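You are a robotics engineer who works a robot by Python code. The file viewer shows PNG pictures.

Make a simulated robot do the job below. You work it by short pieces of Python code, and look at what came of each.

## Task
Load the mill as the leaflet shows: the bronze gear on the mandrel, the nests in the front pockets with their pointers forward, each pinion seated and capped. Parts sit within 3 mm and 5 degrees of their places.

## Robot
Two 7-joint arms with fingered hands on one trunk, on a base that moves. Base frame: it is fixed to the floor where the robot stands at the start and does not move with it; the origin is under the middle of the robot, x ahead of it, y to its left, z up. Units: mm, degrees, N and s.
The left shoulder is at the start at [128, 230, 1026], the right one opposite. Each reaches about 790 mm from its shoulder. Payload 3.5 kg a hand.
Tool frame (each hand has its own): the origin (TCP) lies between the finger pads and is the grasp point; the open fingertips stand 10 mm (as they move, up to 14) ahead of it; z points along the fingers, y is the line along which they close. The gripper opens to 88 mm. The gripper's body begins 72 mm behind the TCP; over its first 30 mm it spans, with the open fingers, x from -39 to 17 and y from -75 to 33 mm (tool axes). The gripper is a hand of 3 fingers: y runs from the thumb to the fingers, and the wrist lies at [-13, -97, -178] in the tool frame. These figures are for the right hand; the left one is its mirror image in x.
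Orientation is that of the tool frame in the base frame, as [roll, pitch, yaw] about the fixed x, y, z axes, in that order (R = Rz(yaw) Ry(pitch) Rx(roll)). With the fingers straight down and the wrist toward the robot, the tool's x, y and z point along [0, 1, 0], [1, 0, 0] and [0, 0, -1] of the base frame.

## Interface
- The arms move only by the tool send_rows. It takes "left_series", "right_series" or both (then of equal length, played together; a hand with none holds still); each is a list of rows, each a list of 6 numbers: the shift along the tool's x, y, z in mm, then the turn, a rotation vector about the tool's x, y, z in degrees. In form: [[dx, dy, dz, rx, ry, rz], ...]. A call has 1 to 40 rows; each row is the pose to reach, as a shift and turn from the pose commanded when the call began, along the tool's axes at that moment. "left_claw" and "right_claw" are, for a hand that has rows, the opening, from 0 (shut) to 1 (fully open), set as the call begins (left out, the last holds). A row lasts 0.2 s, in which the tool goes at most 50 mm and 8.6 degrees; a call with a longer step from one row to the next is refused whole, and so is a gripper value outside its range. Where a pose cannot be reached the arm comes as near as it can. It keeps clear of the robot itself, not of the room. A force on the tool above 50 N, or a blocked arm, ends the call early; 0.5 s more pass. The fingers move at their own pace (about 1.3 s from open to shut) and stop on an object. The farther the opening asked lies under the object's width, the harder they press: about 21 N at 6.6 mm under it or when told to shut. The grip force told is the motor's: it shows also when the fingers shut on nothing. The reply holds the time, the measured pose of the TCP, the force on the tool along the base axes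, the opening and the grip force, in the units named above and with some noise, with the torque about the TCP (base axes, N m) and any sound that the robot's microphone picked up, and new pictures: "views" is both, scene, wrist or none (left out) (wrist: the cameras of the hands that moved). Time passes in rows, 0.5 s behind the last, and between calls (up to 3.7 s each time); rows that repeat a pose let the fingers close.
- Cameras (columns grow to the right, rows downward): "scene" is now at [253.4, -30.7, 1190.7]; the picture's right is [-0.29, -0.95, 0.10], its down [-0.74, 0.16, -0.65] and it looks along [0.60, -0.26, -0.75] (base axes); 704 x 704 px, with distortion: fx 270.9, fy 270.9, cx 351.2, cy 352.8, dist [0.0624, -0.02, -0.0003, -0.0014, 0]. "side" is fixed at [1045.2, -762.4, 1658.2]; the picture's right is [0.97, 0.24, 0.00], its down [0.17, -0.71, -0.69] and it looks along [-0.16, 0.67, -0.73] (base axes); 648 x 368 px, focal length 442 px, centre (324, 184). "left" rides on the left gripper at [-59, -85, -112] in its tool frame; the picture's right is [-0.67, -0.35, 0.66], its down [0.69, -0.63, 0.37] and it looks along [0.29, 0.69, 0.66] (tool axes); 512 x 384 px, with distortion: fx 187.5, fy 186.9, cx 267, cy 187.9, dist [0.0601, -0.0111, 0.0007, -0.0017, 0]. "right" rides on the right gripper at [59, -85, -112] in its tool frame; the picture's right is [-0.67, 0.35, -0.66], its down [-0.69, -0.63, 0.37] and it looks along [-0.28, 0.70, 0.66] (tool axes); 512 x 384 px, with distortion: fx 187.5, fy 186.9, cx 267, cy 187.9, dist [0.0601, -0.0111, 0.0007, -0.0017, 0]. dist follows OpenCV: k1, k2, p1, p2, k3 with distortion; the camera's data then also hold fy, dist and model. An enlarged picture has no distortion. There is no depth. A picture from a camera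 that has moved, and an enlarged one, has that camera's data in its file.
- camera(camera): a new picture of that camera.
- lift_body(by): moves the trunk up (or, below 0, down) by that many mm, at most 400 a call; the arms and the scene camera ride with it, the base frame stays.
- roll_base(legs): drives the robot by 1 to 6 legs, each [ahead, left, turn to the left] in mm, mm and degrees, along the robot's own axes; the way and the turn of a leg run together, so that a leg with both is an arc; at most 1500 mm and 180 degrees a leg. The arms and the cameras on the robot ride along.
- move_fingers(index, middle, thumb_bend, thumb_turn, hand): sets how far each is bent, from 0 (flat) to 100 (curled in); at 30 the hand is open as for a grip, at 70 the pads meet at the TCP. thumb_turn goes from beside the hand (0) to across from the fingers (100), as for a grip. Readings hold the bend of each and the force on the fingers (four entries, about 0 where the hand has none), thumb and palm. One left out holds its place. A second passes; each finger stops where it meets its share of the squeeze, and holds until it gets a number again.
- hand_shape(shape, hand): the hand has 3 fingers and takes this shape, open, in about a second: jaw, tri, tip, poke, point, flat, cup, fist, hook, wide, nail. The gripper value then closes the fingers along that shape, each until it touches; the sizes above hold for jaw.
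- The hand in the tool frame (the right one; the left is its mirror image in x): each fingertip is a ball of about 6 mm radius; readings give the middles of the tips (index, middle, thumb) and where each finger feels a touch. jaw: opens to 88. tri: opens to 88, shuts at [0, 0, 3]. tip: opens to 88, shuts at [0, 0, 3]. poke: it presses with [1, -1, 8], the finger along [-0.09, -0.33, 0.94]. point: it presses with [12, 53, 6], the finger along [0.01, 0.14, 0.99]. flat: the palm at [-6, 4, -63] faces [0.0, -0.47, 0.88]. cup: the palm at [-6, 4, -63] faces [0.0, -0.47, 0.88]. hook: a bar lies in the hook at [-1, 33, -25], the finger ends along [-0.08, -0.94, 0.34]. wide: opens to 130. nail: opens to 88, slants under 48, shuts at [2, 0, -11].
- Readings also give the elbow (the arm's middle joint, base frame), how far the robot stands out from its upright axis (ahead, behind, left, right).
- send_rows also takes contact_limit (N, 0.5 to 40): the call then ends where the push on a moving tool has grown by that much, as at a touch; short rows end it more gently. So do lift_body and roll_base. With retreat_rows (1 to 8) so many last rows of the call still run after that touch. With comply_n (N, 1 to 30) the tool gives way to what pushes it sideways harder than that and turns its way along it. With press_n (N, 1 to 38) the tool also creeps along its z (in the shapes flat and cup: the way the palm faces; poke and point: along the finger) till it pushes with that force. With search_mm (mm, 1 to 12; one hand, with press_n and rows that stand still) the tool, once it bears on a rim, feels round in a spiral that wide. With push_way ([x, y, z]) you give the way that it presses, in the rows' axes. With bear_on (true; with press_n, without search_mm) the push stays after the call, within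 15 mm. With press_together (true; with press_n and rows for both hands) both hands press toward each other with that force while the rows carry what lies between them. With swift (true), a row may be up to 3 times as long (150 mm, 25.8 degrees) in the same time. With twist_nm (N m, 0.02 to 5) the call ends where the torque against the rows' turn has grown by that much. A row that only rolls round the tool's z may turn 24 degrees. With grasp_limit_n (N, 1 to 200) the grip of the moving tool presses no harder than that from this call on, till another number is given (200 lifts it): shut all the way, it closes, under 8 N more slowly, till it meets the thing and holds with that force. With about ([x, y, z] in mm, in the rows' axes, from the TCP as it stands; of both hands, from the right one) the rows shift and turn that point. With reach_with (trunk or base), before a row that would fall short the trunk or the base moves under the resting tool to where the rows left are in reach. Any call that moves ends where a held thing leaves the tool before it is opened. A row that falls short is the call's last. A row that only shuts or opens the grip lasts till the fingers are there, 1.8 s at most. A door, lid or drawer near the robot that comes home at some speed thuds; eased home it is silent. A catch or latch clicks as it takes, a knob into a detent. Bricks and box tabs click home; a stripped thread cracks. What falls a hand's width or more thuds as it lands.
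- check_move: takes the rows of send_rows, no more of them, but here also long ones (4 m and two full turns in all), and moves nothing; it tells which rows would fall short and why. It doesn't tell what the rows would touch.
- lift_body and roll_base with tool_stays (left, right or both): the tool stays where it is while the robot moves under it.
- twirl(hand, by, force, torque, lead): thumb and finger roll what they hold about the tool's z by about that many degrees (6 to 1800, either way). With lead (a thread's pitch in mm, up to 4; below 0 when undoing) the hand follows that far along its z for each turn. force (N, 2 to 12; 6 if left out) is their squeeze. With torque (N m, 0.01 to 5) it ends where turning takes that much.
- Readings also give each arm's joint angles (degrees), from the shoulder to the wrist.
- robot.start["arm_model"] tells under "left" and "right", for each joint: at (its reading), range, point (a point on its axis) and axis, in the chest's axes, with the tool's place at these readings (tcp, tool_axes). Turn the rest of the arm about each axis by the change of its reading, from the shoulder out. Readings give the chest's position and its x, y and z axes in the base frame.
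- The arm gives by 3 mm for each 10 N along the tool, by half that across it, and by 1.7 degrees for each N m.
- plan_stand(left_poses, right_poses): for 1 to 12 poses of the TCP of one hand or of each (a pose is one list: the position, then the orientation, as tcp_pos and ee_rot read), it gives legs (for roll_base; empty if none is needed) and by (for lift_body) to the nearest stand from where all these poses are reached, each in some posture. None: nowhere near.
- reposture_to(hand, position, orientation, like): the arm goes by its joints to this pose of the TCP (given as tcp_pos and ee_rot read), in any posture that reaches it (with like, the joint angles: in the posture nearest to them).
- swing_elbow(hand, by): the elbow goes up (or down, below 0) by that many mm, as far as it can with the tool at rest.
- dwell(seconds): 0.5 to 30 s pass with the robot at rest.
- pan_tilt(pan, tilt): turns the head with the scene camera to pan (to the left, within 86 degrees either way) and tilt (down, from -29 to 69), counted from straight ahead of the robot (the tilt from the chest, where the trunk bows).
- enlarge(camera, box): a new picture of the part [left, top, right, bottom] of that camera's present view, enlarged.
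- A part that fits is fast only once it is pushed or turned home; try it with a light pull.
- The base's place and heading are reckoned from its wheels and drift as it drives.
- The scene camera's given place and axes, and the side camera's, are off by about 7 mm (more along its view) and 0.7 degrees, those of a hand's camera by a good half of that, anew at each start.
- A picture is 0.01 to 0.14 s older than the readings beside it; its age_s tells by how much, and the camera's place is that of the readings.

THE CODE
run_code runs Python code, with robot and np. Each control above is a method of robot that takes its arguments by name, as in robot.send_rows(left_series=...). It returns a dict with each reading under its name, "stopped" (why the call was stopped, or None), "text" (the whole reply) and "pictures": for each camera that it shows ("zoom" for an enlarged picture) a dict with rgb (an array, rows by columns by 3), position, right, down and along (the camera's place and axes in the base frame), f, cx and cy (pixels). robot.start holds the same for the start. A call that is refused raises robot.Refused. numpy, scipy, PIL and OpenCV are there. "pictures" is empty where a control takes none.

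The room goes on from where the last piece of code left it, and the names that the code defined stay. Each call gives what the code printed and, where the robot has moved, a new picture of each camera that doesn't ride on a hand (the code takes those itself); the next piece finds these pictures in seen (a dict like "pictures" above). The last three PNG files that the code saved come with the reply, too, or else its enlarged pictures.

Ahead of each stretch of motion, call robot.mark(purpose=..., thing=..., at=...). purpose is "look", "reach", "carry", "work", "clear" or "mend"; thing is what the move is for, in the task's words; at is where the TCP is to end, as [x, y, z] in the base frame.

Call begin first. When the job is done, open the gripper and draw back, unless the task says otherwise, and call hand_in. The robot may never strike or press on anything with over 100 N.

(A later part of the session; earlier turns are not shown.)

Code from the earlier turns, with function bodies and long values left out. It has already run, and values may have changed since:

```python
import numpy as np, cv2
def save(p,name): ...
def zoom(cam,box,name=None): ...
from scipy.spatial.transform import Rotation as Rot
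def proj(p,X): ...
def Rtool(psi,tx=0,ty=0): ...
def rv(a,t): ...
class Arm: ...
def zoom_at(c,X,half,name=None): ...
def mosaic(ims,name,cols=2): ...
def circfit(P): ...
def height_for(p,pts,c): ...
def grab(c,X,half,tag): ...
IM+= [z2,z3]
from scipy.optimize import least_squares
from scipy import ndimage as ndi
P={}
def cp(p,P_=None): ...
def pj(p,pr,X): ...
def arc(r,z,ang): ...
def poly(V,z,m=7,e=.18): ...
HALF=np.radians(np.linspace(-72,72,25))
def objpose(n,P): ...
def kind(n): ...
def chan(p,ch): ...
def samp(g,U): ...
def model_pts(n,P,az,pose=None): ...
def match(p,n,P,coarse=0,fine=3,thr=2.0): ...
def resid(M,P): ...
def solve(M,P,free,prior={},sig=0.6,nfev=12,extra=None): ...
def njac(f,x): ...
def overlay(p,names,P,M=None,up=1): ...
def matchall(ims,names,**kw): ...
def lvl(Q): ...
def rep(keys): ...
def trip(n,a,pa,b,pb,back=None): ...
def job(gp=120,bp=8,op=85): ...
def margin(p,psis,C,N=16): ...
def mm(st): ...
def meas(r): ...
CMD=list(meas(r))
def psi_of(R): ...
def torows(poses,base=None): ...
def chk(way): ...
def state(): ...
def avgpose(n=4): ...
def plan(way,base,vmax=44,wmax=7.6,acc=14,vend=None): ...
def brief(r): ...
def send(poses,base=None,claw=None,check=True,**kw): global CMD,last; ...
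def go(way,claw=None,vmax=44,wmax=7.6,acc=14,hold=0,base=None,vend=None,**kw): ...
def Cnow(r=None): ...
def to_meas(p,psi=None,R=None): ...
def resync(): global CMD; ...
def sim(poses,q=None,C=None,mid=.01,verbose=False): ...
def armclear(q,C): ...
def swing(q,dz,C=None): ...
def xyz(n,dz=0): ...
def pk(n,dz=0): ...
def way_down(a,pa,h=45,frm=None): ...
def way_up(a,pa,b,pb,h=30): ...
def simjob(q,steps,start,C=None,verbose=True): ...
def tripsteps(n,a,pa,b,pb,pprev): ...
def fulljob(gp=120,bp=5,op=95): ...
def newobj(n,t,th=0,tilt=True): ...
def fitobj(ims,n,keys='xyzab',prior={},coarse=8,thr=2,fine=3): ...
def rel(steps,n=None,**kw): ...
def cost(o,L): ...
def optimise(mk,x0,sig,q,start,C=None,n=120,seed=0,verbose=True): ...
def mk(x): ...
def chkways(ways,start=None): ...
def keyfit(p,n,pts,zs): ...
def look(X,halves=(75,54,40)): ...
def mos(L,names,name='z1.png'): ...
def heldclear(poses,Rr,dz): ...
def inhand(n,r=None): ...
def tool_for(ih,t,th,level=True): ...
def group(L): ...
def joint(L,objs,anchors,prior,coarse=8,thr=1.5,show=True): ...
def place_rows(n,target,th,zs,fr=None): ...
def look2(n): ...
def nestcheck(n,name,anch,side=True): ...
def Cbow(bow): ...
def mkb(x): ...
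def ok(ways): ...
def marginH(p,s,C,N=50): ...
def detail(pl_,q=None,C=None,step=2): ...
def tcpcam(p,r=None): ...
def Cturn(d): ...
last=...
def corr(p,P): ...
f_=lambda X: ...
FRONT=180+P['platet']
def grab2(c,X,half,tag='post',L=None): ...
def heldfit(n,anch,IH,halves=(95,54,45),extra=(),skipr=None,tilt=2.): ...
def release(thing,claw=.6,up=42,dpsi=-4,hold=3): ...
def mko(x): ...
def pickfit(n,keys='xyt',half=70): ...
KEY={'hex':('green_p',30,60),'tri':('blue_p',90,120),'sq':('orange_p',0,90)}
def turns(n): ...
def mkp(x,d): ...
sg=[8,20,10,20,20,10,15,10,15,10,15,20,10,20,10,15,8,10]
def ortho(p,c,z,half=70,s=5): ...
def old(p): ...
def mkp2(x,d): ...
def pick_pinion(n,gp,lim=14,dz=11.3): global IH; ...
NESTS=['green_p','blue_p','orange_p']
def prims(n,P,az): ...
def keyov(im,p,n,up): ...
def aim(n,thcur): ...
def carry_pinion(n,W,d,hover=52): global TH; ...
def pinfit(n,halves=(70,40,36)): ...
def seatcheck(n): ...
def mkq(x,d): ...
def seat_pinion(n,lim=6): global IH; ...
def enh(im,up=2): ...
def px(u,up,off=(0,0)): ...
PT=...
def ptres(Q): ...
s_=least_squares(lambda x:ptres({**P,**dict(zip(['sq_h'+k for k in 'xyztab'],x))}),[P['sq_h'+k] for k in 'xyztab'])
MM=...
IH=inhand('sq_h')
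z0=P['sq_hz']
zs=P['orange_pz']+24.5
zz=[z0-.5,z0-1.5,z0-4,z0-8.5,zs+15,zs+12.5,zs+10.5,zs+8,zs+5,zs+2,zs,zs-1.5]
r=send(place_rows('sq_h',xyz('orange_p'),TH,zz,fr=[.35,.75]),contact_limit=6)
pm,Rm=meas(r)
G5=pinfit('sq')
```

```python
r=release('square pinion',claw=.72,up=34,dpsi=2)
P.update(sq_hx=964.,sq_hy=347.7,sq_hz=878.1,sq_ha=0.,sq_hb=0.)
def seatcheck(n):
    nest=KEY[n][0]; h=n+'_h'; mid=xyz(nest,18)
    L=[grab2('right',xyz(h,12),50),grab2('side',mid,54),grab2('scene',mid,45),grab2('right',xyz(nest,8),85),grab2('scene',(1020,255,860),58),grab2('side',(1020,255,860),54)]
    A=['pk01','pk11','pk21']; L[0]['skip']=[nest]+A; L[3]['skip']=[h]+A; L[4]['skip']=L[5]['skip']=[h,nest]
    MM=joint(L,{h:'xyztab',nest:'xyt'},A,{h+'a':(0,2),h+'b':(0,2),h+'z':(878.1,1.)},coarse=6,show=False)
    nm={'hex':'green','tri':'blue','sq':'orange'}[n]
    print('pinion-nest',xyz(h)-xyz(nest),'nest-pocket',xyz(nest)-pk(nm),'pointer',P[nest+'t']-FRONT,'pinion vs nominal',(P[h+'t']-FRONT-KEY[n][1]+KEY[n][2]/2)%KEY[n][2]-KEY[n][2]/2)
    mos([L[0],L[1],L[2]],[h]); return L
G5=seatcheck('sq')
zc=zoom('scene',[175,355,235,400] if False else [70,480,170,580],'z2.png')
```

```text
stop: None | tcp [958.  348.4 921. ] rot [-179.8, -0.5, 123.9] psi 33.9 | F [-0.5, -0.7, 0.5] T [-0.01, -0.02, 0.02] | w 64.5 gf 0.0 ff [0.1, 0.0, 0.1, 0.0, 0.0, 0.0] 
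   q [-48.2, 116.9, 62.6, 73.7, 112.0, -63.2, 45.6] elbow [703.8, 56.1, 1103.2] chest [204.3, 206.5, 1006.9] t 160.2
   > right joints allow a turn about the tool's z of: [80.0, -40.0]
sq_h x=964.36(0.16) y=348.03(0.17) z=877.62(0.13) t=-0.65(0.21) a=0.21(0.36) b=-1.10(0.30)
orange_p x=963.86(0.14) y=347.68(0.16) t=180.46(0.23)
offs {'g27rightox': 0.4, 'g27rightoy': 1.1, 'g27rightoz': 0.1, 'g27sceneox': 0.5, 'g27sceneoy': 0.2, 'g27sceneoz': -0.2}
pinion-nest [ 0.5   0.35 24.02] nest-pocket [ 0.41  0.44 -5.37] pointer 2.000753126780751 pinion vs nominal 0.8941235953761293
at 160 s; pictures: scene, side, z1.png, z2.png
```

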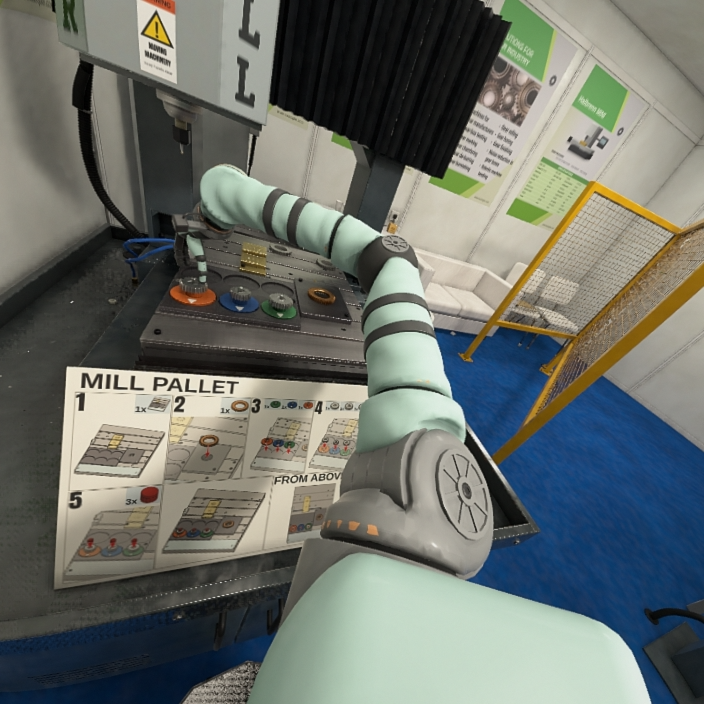

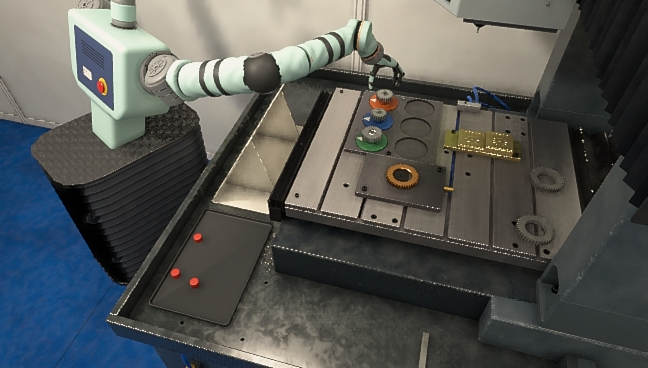

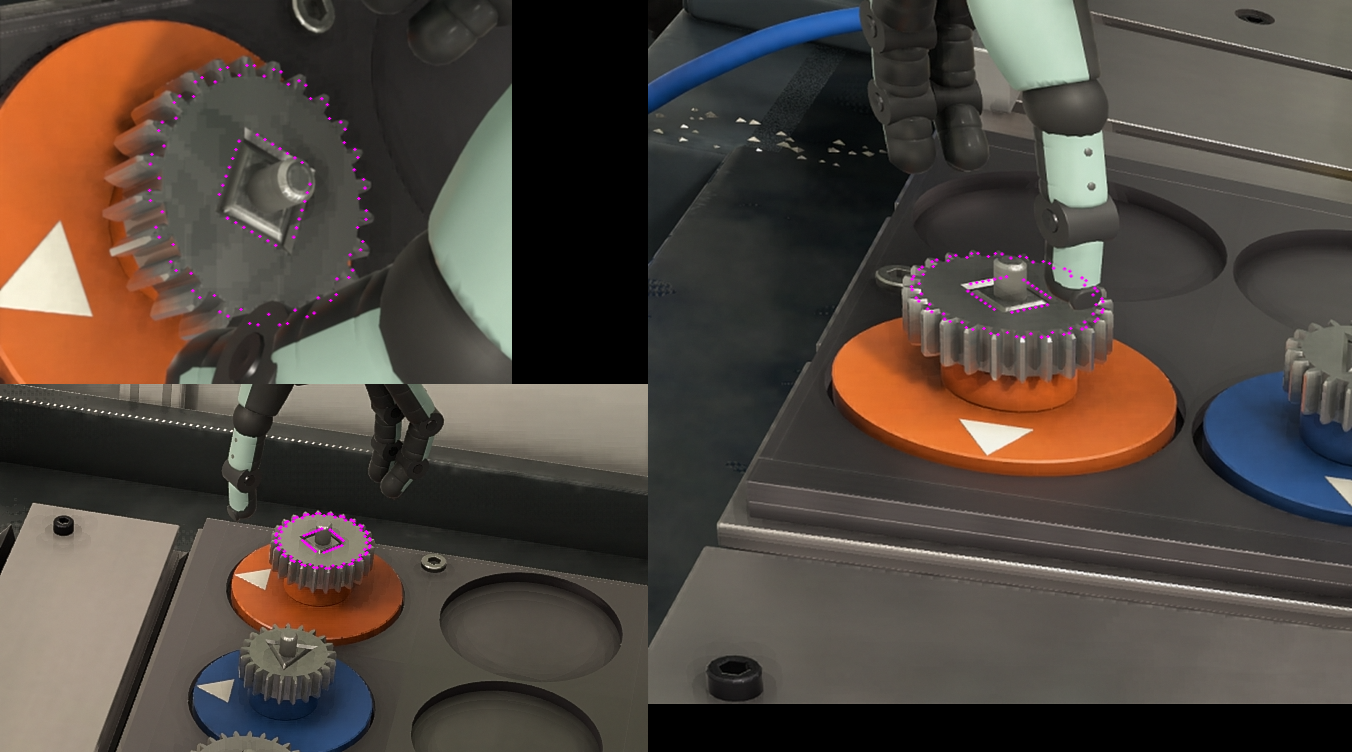

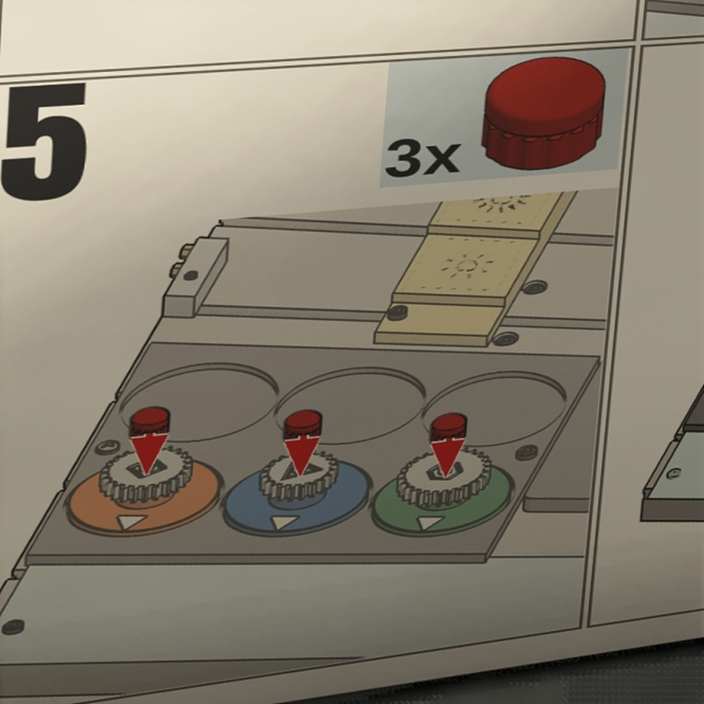

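```python
_chan=chan
def chan(p,ch):
    if ch=='red':
        p.setdefault('ch',{})
        if ch not in p['ch']:
            im=p['rgb'].astype(np.float32); p['ch'][ch]=ndi.gaussian_filter(np.clip(200*(im[...,0]-1.7*im[...,1])/(im[...,0]+25),-30,60),.9)
        return p['ch'][ch]
    return _chan(p,ch)
P.update(c1=10.6,ch1=16.3,c2=11.,c3=11.8)
_prims4=prims
def prims(n,P,az):
    if kind(n).startswith('cap') and '_' in n:
        L=[(*arc(P['c1'],P['ch1'],az+np.pi+HALF[::2]*1.1),'red',1),(*arc(P['c2'],0,az+HALF[::2]*1.1),'red',1)]
        for s in (1,-1):
            zz=np.linspace(3,13,7); an=az+s*np.pi/2
            L.append((np.c_[P['c3']*np.cos(an)+0*zz,P['c3']*np.sin(an)+0*zz,zz],np.tile([0,0,float(s)],(7,1)),'red',1))
        return L
    return _prims4(n,P,az)
LC=[grab2('side',(545,-250,650),54),grab2('side',(530,-130,650),54)]
LO=[dict(p,tag='pre',ch={}) for p in (IM[0],IM[1],IM[13],IM[18])]
for n in ('cap1','cap2','cap3'): newobj(n+'_s',xyz(n),0,tilt=False)
CS=['cap1_s','cap2_s','cap3_s']
for it in range(3):
    MM=matchall(LC+LO,CS,fine=4,coarse=3 if it==0 else 0); sd=solve(MM,P,[n+k for n in CS for k in 'xy']+['c1','ch1','c2','c3'])
rep([n+k for n in CS for k in 'xy']+['c1','ch1','c2','c3']); print([(m['p']['cam'],m['n'],round(float(m['frac']),2),round(float(np.median(np.abs(x))),2)) for m,x in zip(MM,resid(MM,P))])
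for n in ('cap1','cap2','cap3'): P[n+'x'],P[n+'y']=P[n+'_sx'],P[n+'_sy']
save(overlay(LC[0],CS,P,up=2),'z1.png')
a=xyz('cap3',12.3); b=xyz('orange_p',49); resync()
xc=optimise(lambda x:mkq(x,x[16]-x[0]),[48]+[0]*15+[45],[8]+sg[1:16]+[5],last['right_joint angles'],CMD,n=100)
W=mkq(xc,xc[16]-xc[0]); print(chkways(W))
```

```text
cap1_sx=528.85(0.13) cap1_sy=-122.64(0.11) cap2_sx=521.63(0.12) cap2_sy=-243.35(0.10) cap3_sx=582.04(0.10) cap3_sy=-257.51(0.10) c1=10.92(0.15) ch1=15.38(0.33) c2=10.93(0.09) c3=10.90(0.06)
[('side', 'cap2_s', 1.0, 0.24), ('side', 'cap3_s', 1.0, 0.24), ('side', 'cap1_s', 1.0, 0.2), ('scene', 'cap1_s', 1.0, 0.22), ('scene', 'cap1_s', 0.57, 0.19), ('scene', 'cap2_s', 1.0, 0.2), ('scene', 'cap3_s', 1.0, 0.24), ('left', 'cap3_s', 1.0, 0.25), ('right', 'cap2_s', 1.0, 0.28), ('right', 'cap3_s', 1.0, 0.19)]
best 32.9 [48.  0.  0.  0.  0.  0.  0.  0.  0.  0.  0.  0.  0.  0.  0.  0. 45.]
  n=23 err 0 clr 55@22 self 77 marg 18/j1@0 [ -26.    7.  106.   80.  126. -132.  -41.] [ 360. -107.  797.]
  n=24 err 0 clr 62@23 self 77 marg 18/j1@9 [-46. 119.  53.  69. 125. -54.  22.] [ 704.   66. 1104.]
every row is in reach
at 160 s; pictures: scene, side, z1.png
```

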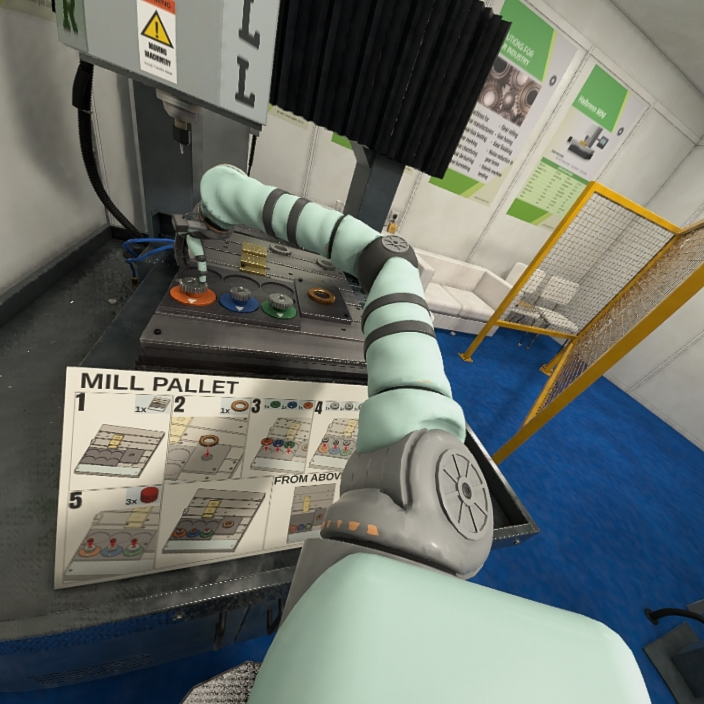

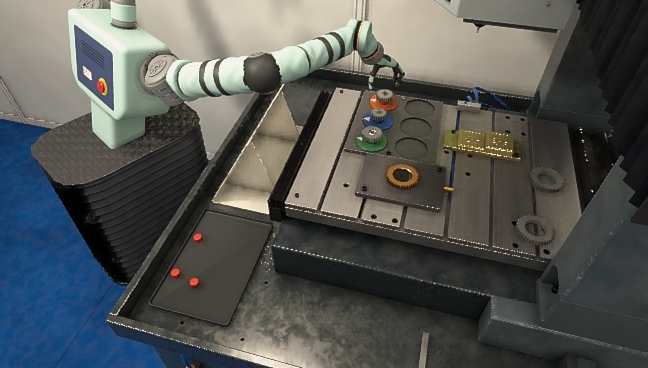

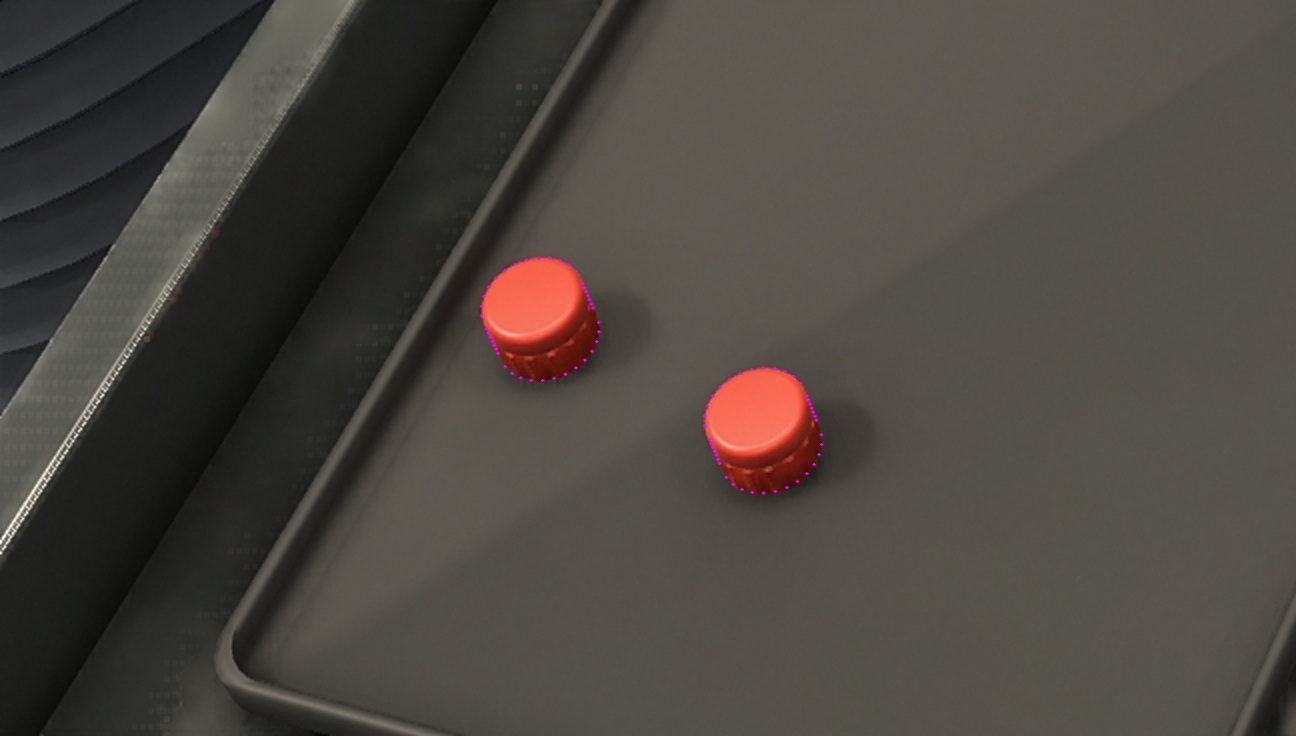

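```python
robot.mark(purpose="reach", thing="cap", at=list(map(float,a)))
gp=float(xc[0]); r=go(W[0][:-1],claw=.42)
G5=pickfit('cap3',keys='xy',half=43)
```

```text
rows 22
stop: None | tcp [ 588.2 -258.8  687.6] rot [-180.0, 0.5, 138.4] psi 48.4 | F [0.0, 0.8, -0.2] T [0.04, -0.01, -0.01] | w 36.6 gf 0.0 ff [0.0, 0.0, 0.0, 0.0, 0.0, 0.0] 
   q [-28.6, 8.0, 105.7, 83.1, 131.2, -135.1, -35.1] elbow [357.3, -114.5, 807.6] chest [203.2, 204.0, 1006.0] t 165.6
   > right joints allow a turn about the tool's z of: [240.0, -180.0]
cap3_s x=581.98(0.10) y=-259.03(0.07) [('right', np.float64(1.0), 0.47)]
shift [-0.06 -1.52  0.  ]
at 166 s; pictures: scene, side, z1.png
```

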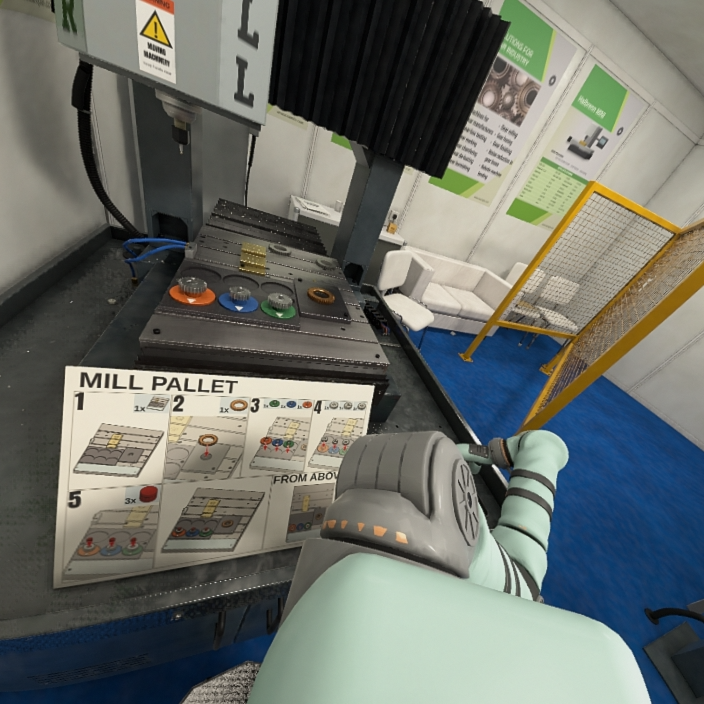

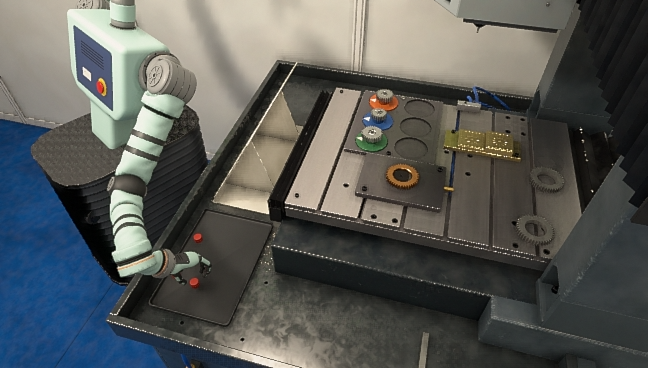

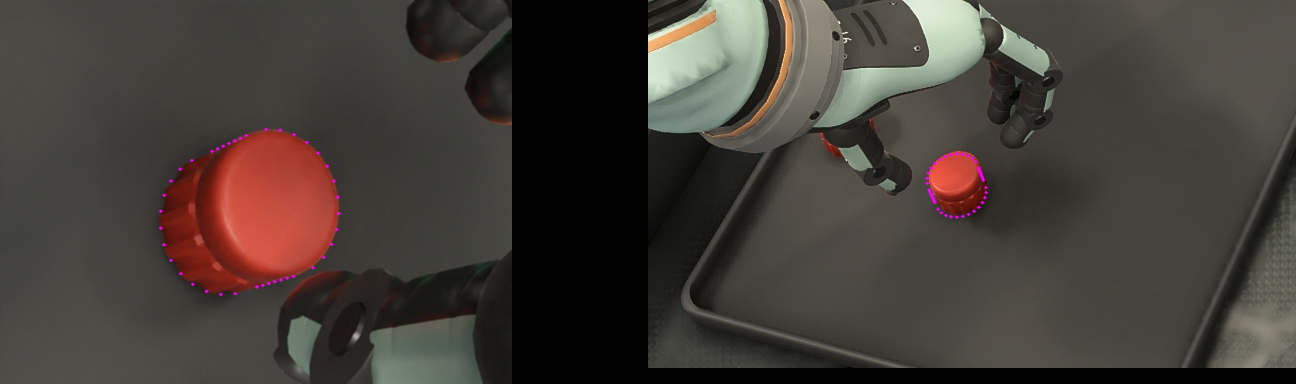

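```python
def pick_cap(n,gp,lim=10,dz=12.3):
    global IH
    resync(); g=xyz(n+'_s',dz)-Rtool(gp)@[-1.8,-1.0,0]
    r=go([(g+[0,0,19],gp),(g,gp)],vmax=5,acc=3,contact_limit=3)
    if r['stopped'] or max(r['right_finger forces'])>1.5: print('TOUCH'); return r
    pm,Rm=meas(r); print('cap in tool',Rm.T@(xyz(n+'_s')-pm))
    r=rel([(0,0,0)],claw=0,grasp_limit_n=lim); print(r['right_fingertips'])
    L=[grab2('right',xyz(n,8),43),grab2('side',xyz(n,8),54)]; newobj(n+'_h',xyz(n+'_s'),0)
    joint(L,{n+'_h':'xyzab'},[],{n+'_ha':(0,2),n+'_hb':(0,2),n+'_hz':(P[n+'z'],.7)},coarse=14)
    mosaic([overlay(p,[n+'_h'],P) for p in L],'z1.png'); IH=inhand(n+'_h'); print(IH[0]); return r
r=pick_cap('cap3',gp)
```

```text
rows 8
stop: None | tcp [ 581.2 -256.4  654.4] rot [-179.9, -0.3, 137.9] psi 47.9 | F [0.2, -0.4, -0.3] T [-0.05, -0.01, -0.01] | w 36.6 gf 0.1 ff [0.1, 0.1, 0.0, 0.0, 0.0, 0.1] 
   q [-25.4, 6.9, 106.6, 80.2, 126.4, -133.9, -39.9] elbow [362.1, -107.2, 795.5] chest [203.2, 204.1, 1006.0] t 167.5
   > right joints allow a turn about the tool's z of: [240.0, -170.0]
cap in tool [-2.39 -1.41 10.11]
stop: None | tcp [ 581.1 -256.5  654.8] rot [-179.8, -0.3, 137.9] psi 47.9 | F [-0.4, 0.2, 1.0] T [-0.02, 0.04, -0.02] | w 14.8 gf 7.4 ff [2.9, 1.7, 0.0, 0.0, 4.6, 0.0] 
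   q [-25.4, 6.9, 106.6, 80.3, 126.5, -133.9, -39.8] elbow [362.1, -107.2, 795.5] chest [203.1, 204.1, 1006.0] t 168.8
   > right joints allow a turn about the tool's z of: [240.0, -170.0]
[[5.0, 12.2, 4.1], [-8.8, 12.1, 3.3], [0.5, -17.2, 3.2]]
cap3_h x=580.70(0.41) y=-259.45(0.39) z=644.36(0.58) a=-0.14(1.07) b=0.20(1.57)
offs {'g28rightox': 0.1, 'g28rightoy': 0.5, 'g28rightoz': 0.1}
[('right', 'cap3_h', 0.55, 0.56), ('side', 'cap3_h', 0.97, 0.56)]
[-1.74 -2.42 10.44]
at 169 s; pictures: scene, side, z1.png
```

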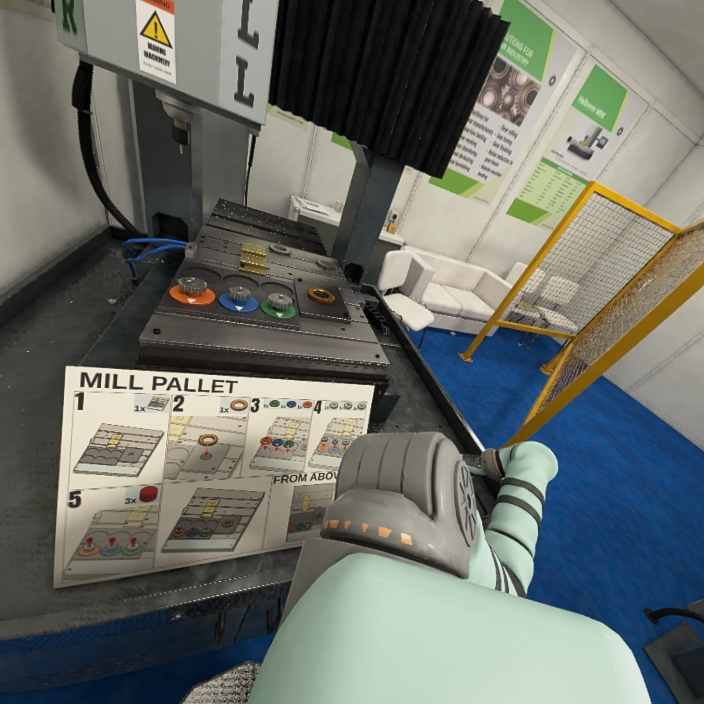

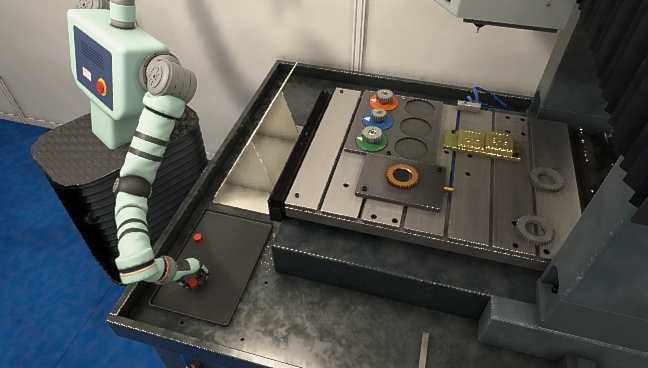

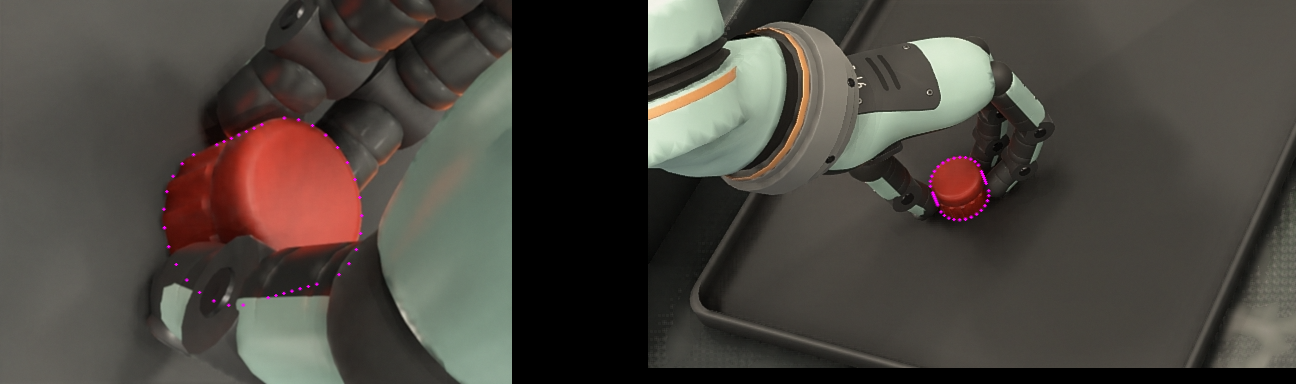

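```python
def carry_cap(n,nest,W,pb,hover=54):
    resync(); Rb=Rtool(pb); bt=xyz(nest,hover)-Rb@IH[0]
    w=list(W[1][:-3]); w[0]=(CMD[0]+[0,0,25],psi_of(CMD[1])); w+=[(bt+[-18,-15,20],pb),(bt,pb)]
    pl_=plan(w,CMD); o,q=sim(pl_); print(pb,o[:,0].max(),o[:,1].min(),o[:,3].min(),q.round())
    if o[:,1].min()<12: return None
    robot.mark(purpose="carry", thing="cap", at=list(map(float,bt-[0,0,hover-36.5])))
    return go(w)
def capfit(n,nest):
    h=n+'_h'; pm,Rm=meas(last); R=Rm@IH[1]; yaw=np.degrees(np.arctan2(R[1,0],R[0,0])); newobj(h,pm+Rm@IH[0],yaw)
    tv=Rot.from_matrix(R@rv((0,0,1),-np.radians(yaw))).as_rotvec(degrees=True); P[h+'a'],P[h+'b']=float(tv[0]),float(tv[1])
    mid=(xyz(h,6)+xyz(nest,8))/2; A=['pk01','pk11','pk21']
    L=[grab2('right',xyz(h,4),48),grab2('side',mid,54),grab2('scene',mid,45),grab2('right',xyz(nest,8),95),grab2('scene',(1020,255,860),58)]
    L[0]['skip']=NESTS+A; L[3]['skip']=[h]+A+[k for k in NESTS if k!=nest]; L[4]['skip']=[h]
    MM=joint(L,{h:'xyzab'},NESTS+A,{h+'a':(tv[0],4),h+'b':(tv[1],4)},coarse=12,show=False)
    print([(m['p']['cam'],m['n'],round(float(m['frac']),2),round(float(np.median(np.abs(x))),2)) for m,x in zip(MM,resid(MM,P)) if m['n'] in (h,nest)])
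    print('offset from stud',xyz(h)-xyz(nest),'inhand',inhand(h)[0])
    ims=[]
    for p,up,hw in ((L[0],1.5,280),(L[1],4,280),(L[2],3,280)):
        im=overlay(p,[h],P,up=up); 
        u=proj(cp(p),xyz(nest,46.6)); cv2.circle(im,tuple(int(round((w+.5)*up-.5)) for w in u),3,(0,255,255),-1)
        c=(proj(cp(p),xyz(h,2))*up).astype(int); im=np.pad(im,((hw,hw),(hw,hw),(0,0))); ims.append(im[c[1]:c[1]+2*hw,c[0]:c[0]+2*hw])
    mosaic(ims,'z1.png',3); return L
r=carry_cap('cap3','orange_p',W,45.)
G5=capfit('cap3','orange_p')
```

```text
45.0 0.0014246305239267103 63.65773280439622 18.275761885127757 [-44. 120.  52.  67. 127. -56.  22.]
rows 24
stop: None | tcp [964.7 348.7 921.3] rot [179.7, 0.0, 135.0] psi 45.0 | F [0.2, -0.2, -0.2] T [0.0, -0.03, -0.03] | w 13.9 gf 6.7 ff [3.9, 5.2, 0.0, 0.0, 7.0, 0.0] 
   q [-40.2, 117.4, 52.1, 69.9, 123.8, -58.6, 24.6] elbow [702.5, 57.1, 1105.1] chest [204.9, 207.3, 1003.8] t 174.8
   > right joints allow a turn about the tool's z of: [90.0, -30.0]
cap3_h x=964.67(0.29) y=346.48(0.21) z=908.88(0.18) a=1.53(1.30) b=-3.89(1.44)
offs {'g29rightox': -1.7, 'g29rightoy': 0.4, 'g29rightoz': -0.9, 'g29sceneox': 0.1, 'g29sceneoy': 0.1, 'g29sceneoz': -0.1}
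[('right', 'cap3_h', 0.57, 0.65), ('side', 'cap3_h', 0.85, 0.41), ('side', 'orange_p', 0.8, 0.26), ('scene', 'cap3_h', 0.55, 0.46), ('scene', 'orange_p', 0.85, 0.24), ('right', 'orange_p', 0.87, 0.11), ('scene', 'orange_p', 0.63, 0.13)]
offset from stud [ 0.81 -1.2  55.28] inhand [-1.55 -1.66 12.41]
at 175 s; pictures: scene, side, z1.png
```

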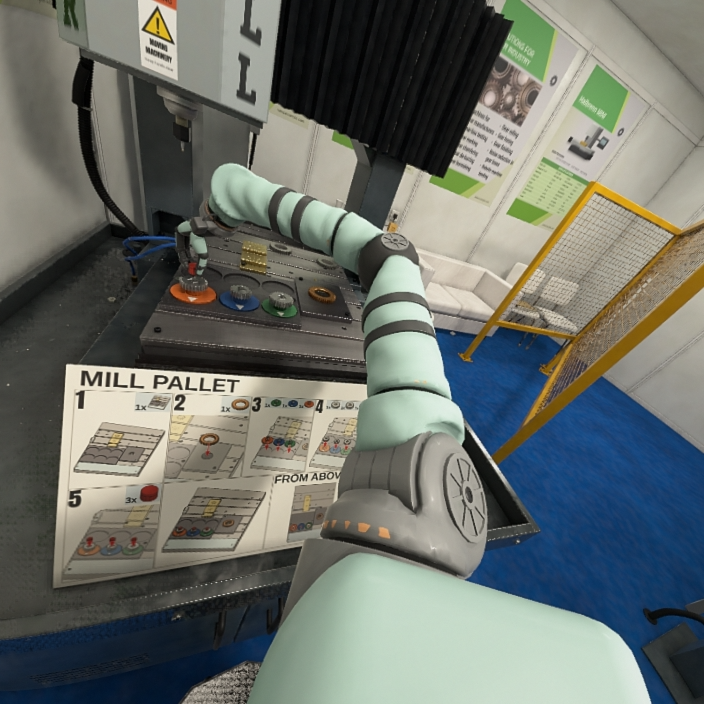

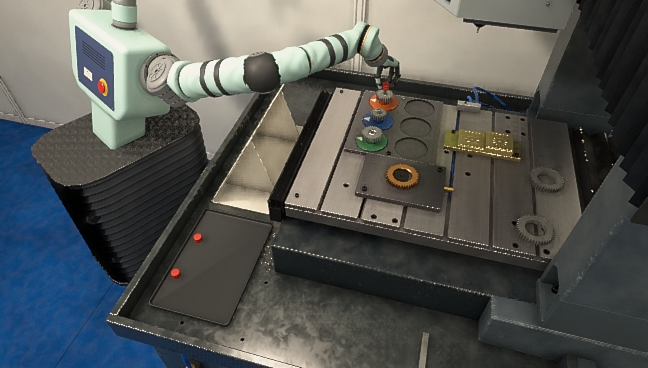

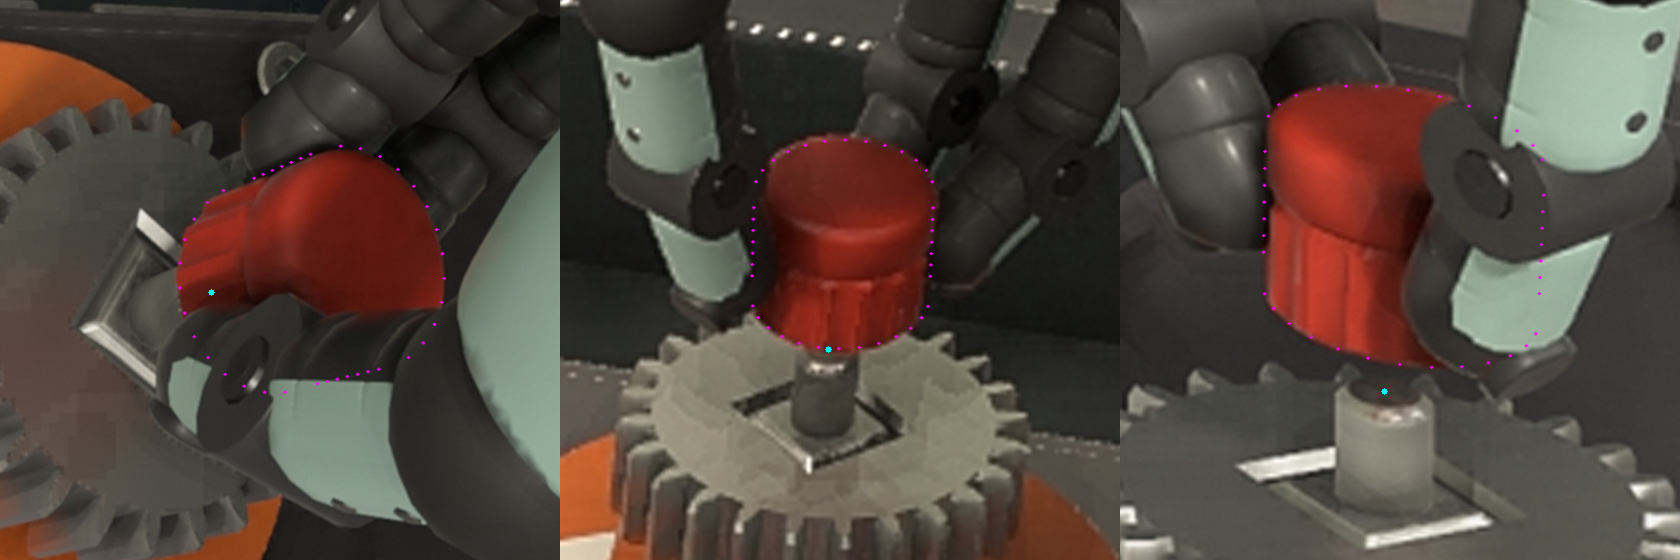

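```python
def seat_cap(n,nest,lim=5,k=.4):
    global IH
    h=n+'_h'; t,R=objpose(h,P); cen=t+R@[0,0,8]; P[h+'a']*=k; P[h+'b']*=k; t2=cen-objpose(h,P)[1]@[0,0,8]; P[h+'x'],P[h+'y'],P[h+'z']=map(float,t2)
    IH=inhand(h); z0=P[h+'z']; zs=P[nest+'z']+36.5
    zz=[z0-1,zs+14,zs+11.5,zs+9.5,zs+7.5,zs+5,zs+2.5,zs+.3,zs-1.5]
    r=send(place_rows(h,xyz(nest),P[h+'t'],zz,fr=[.7]),contact_limit=lim)
    pm,Rm=meas(r); print('above seat by',(pm+Rm@IH[0])[2]-zs); return r
r=seat_cap('cap3','orange_p')
G5=capfit('cap3','orange_p')
```

```text
stop: None | tcp [963.2 349.9 902.5] rot [-178.8, -0.5, 135.1] psi 45.1 | F [-1.0, 0.5, 2.3] T [0.0, -0.02, 0.02] | w 14.3 gf 10.3 ff [4.9, 6.3, 0.0, 0.0, 9.6, 0.0] 
   q [-43.0, 119.0, 50.6, 68.6, 126.7, -56.0, 22.4] elbow [704.1, 68.3, 1105.9] chest [205.7, 207.0, 1003.6] t 177.1
   > right joints allow a turn about the tool's z of: [90.0, -30.0]
above seat by 0.009174580357012019
cap3_h x=964.66(0.36) y=347.71(0.28) z=891.00(0.24) a=2.24(1.75) b=-2.22(2.36)
offs {'g30rightox': -0.2, 'g30rightoy': 1.1, 'g30rightoz': -0.6, 'g30sceneox': -0.2, 'g30sceneoy': 0.2, 'g30sceneoz': 0.1}
[('right', 'cap3_h', 0.5, 0.86), ('side', 'cap3_h', 0.85, 0.69), ('side', 'orange_p', 0.77, 0.49), ('scene', 'cap3_h', 0.55, 0.96), ('scene', 'orange_p', 0.87, 0.63), ('right', 'orange_p', 0.85, 0.08), ('scene', 'orange_p', 0.63, 0.47)]
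offset from stud [ 0.8   0.03 37.4 ] inhand [-2.67 -0.28 11.48]
at 177 s; pictures: scene, side, z1.png
```

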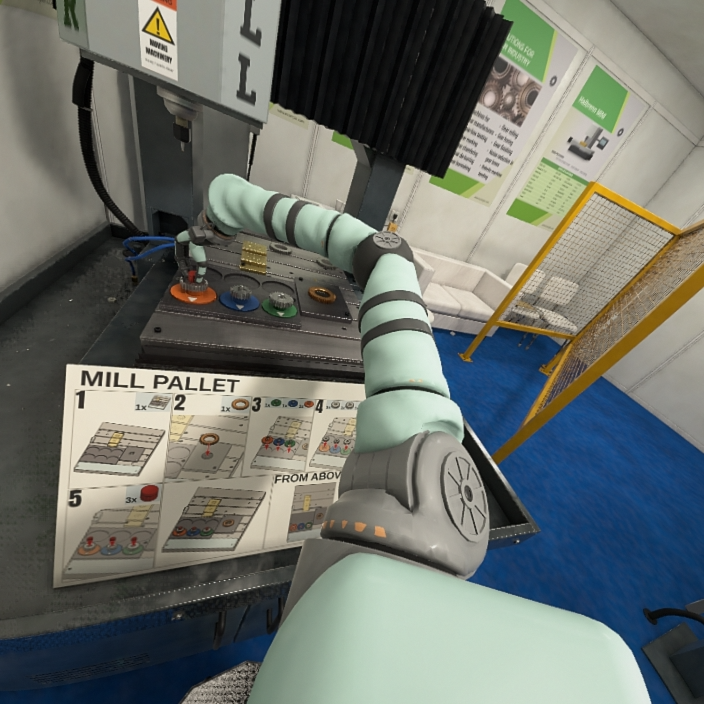

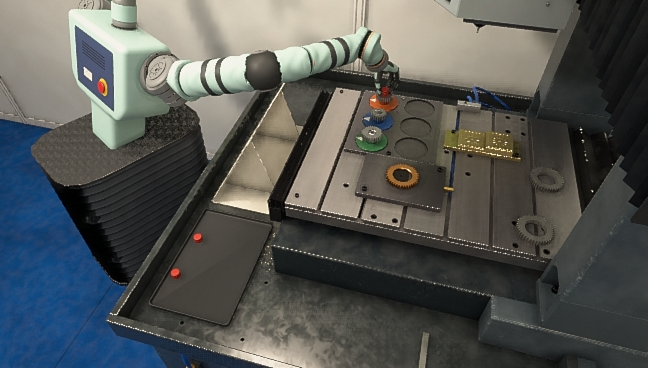

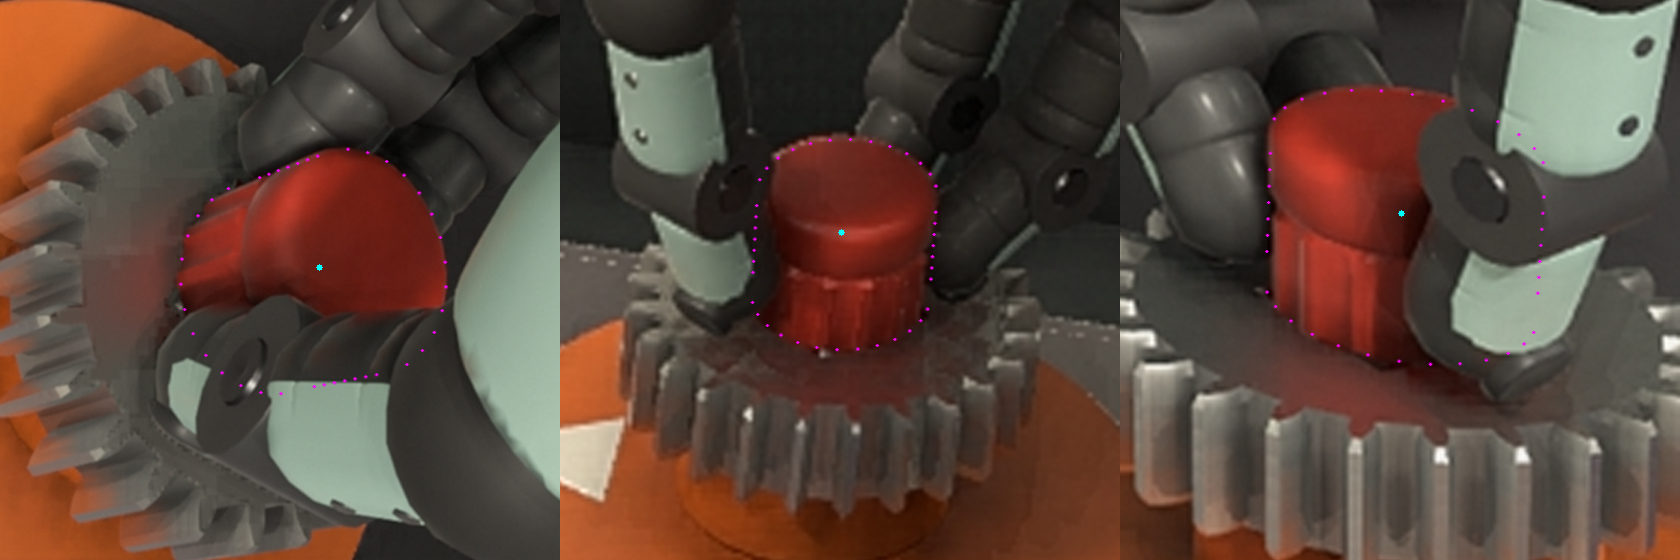

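```python
r=release('cap',claw=.42,up=28,dpsi=0)
def capcheck(n,nest):
    h=n+'_h'; mid=xyz(nest,25); A=['pk01','pk11','pk21']
    L=[grab2('right',xyz(h,8),48),grab2('side',mid,54),grab2('scene',mid,45),grab2('right',xyz(nest,8),95),grab2('scene',(1020,255,860),58),grab2('side',(1020,255,860),54)]
    L[0]['skip']=[nest]+A; L[3]['skip']=[h]+A; L[4]['skip']=L[5]['skip']=[h,nest]
    joint(L,{h:'xyzab',nest:'xyt'},A,{h+'a':(0,4),h+'b':(0,4)},coarse=6,show=False)
    print('cap-nest',xyz(h)-xyz(nest),'nest-pocket',xyz(nest)-pk(kind(nest)),'pointer',P[nest+'t']-FRONT); mos([L[0],L[1],L[2]],[]); return L
G5=capcheck('cap3','orange_p')
a=xyz('cap2',12.3); b=xyz('blue_p',49); resync()
xc=optimise(lambda x:mkq(x,x[16]-x[0]),[60]+[0]*15+[50],[6]+sg[1:16]+[5],last['right_joint angles'],CMD,n=100)
W=mkq(xc,xc[16]-xc[0]); print(chkways(W))
```

```text
stop: None | tcp [959.4 346.4 928.8] rot [179.9, -0.1, 135.1] psi 45.1 | F [-0.1, 0.0, 0.4] T [-0.03, 0.01, 0.0] | w 39.4 gf 0.1 ff [0.1, 0.1, 0.1, 0.0, 0.0, 0.0] 
   q [-38.1, 116.7, 51.8, 70.5, 123.6, -60.8, 25.7] elbow [701.1, 54.4, 1106.8] chest [206.7, 206.6, 1005.4] t 179.6
   > right joints allow a turn about the tool's z of: [90.0, -30.0]
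   > heard: snap
cap3_h x=964.17(0.28) y=347.20(0.22) z=891.00(0.21) a=1.16(0.98) b=-4.18(1.71)
orange_p x=963.60(0.15) y=347.31(0.16) t=180.49(0.23)
offs {'g31rightox': 0.4, 'g31rightoy': 0.8, 'g31rightoz': -0.7, 'g31sceneox': 0.6, 'g31sceneoy': 0.2, 'g31sceneoz': -0.3}
cap-nest [ 0.57 -0.12 37.4 ] nest-pocket [ 0.15  0.07 -5.37] pointer 2.0336149690852494
best 41.1 [60.  -0.8 17.7 14.9  0.9  0.4 15.9 -7.4  0.  -5.3 -1.6 10.   0.4  0.9  0.  -2.6 52.3]
  n=24 err 0 clr 27@23 self 43 marg 16/j5@20 [ -31.   -0.  102.   84.  138. -142.  -46.] [ 318. -101.  807.]
  n=23 err 0 clr 32@0 self 43 marg 16/j5@2 [-35. 101.  53.  76. 124. -65.  10.] [ 693.  -16. 1065.]
every row is in reach
at 180 s; pictures: scene, side, z1.png
```

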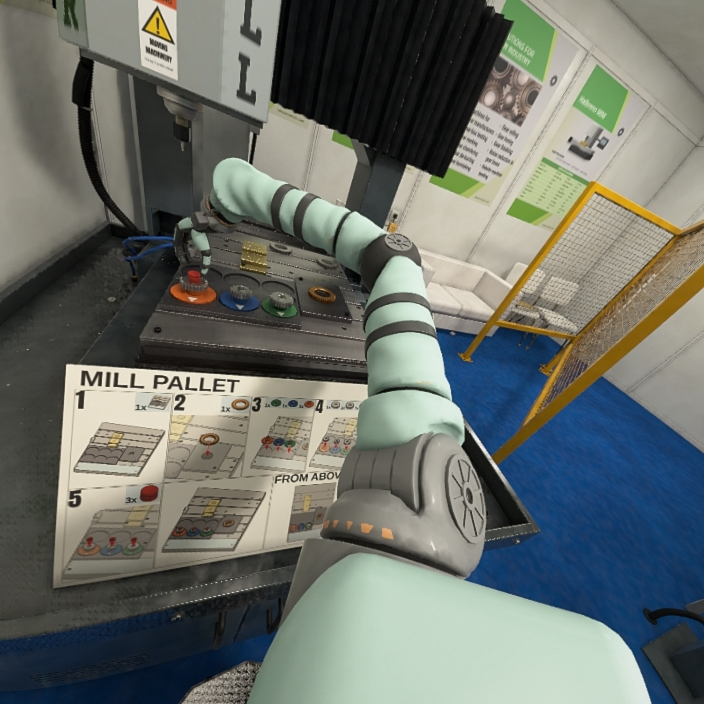

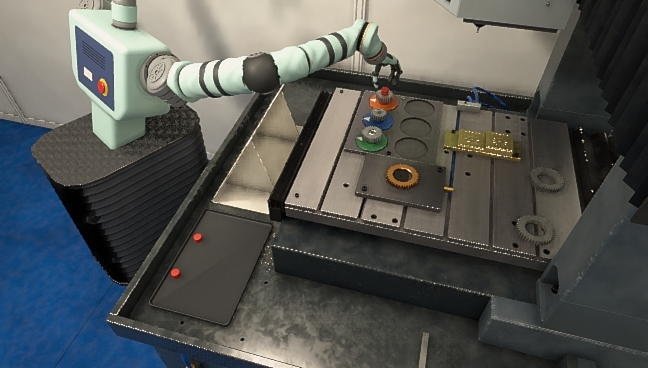

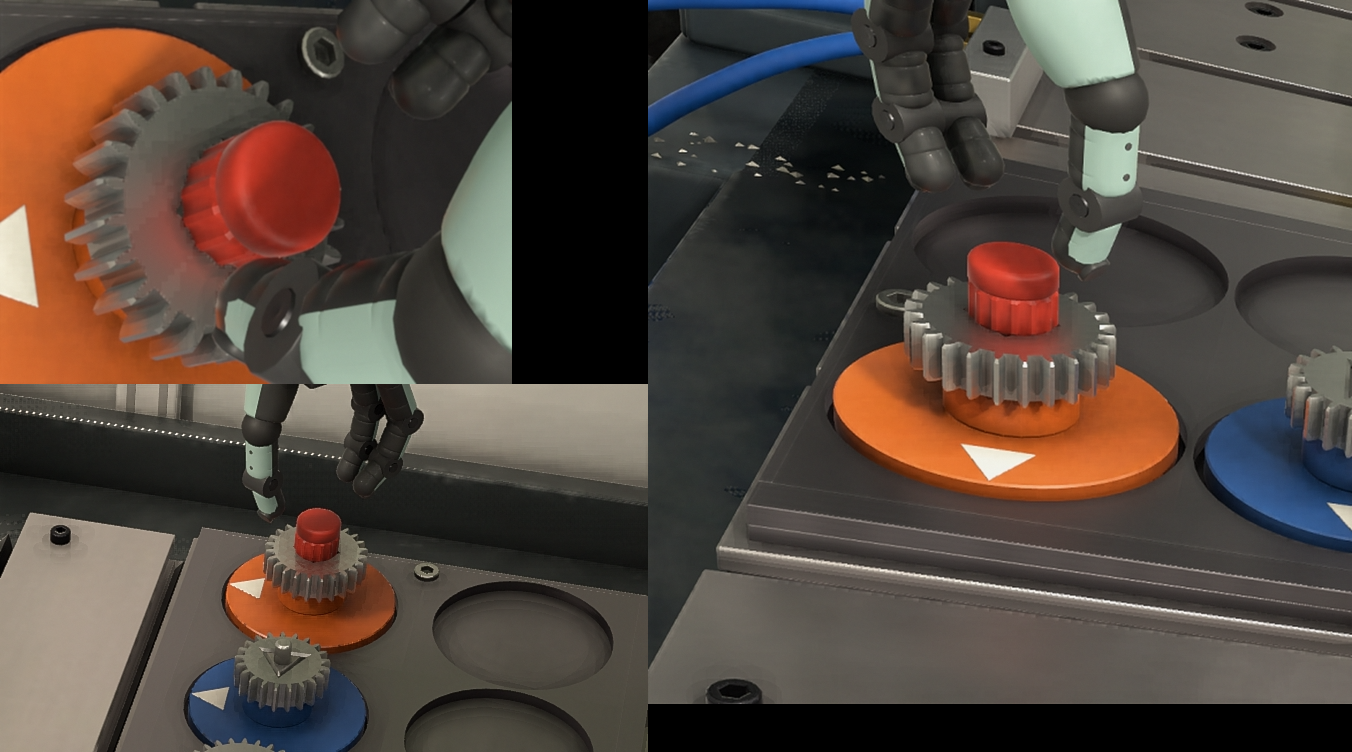

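```python
robot.mark(purpose="reach", thing="cap", at=list(map(float,a)))
gp=float(xc[0]); r=go(W[0][:-1])
G5=pickfit('cap2',keys='xy',half=43)
```

```text
rows 24
stop: None | tcp [ 522.8 -240.8  685.6] rot [179.9, 0.3, 149.9] psi 59.9 | F [-0.3, -0.7, 0.0] T [-0.01, 0.0, 0.0] | w 39.0 gf 0.1 ff [0.0, 0.0, 0.0, 0.0, 0.0, 0.0] 
   q [-39.2, -1.1, 93.8, 87.8, 142.0, -132.8, -47.7] elbow [296.1, -116.3, 840.3] chest [204.3, 205.1, 1004.2] t 185.6
   > right joints allow a turn about the tool's z of: [30.0, -170.0]
cap2_s x=522.51(0.09) y=-244.37(0.09) [('right', np.float64(0.75), 0.35)]
shift [ 0.89 -1.01  0.  ]
at 186 s; pictures: scene, side, z1.png
```

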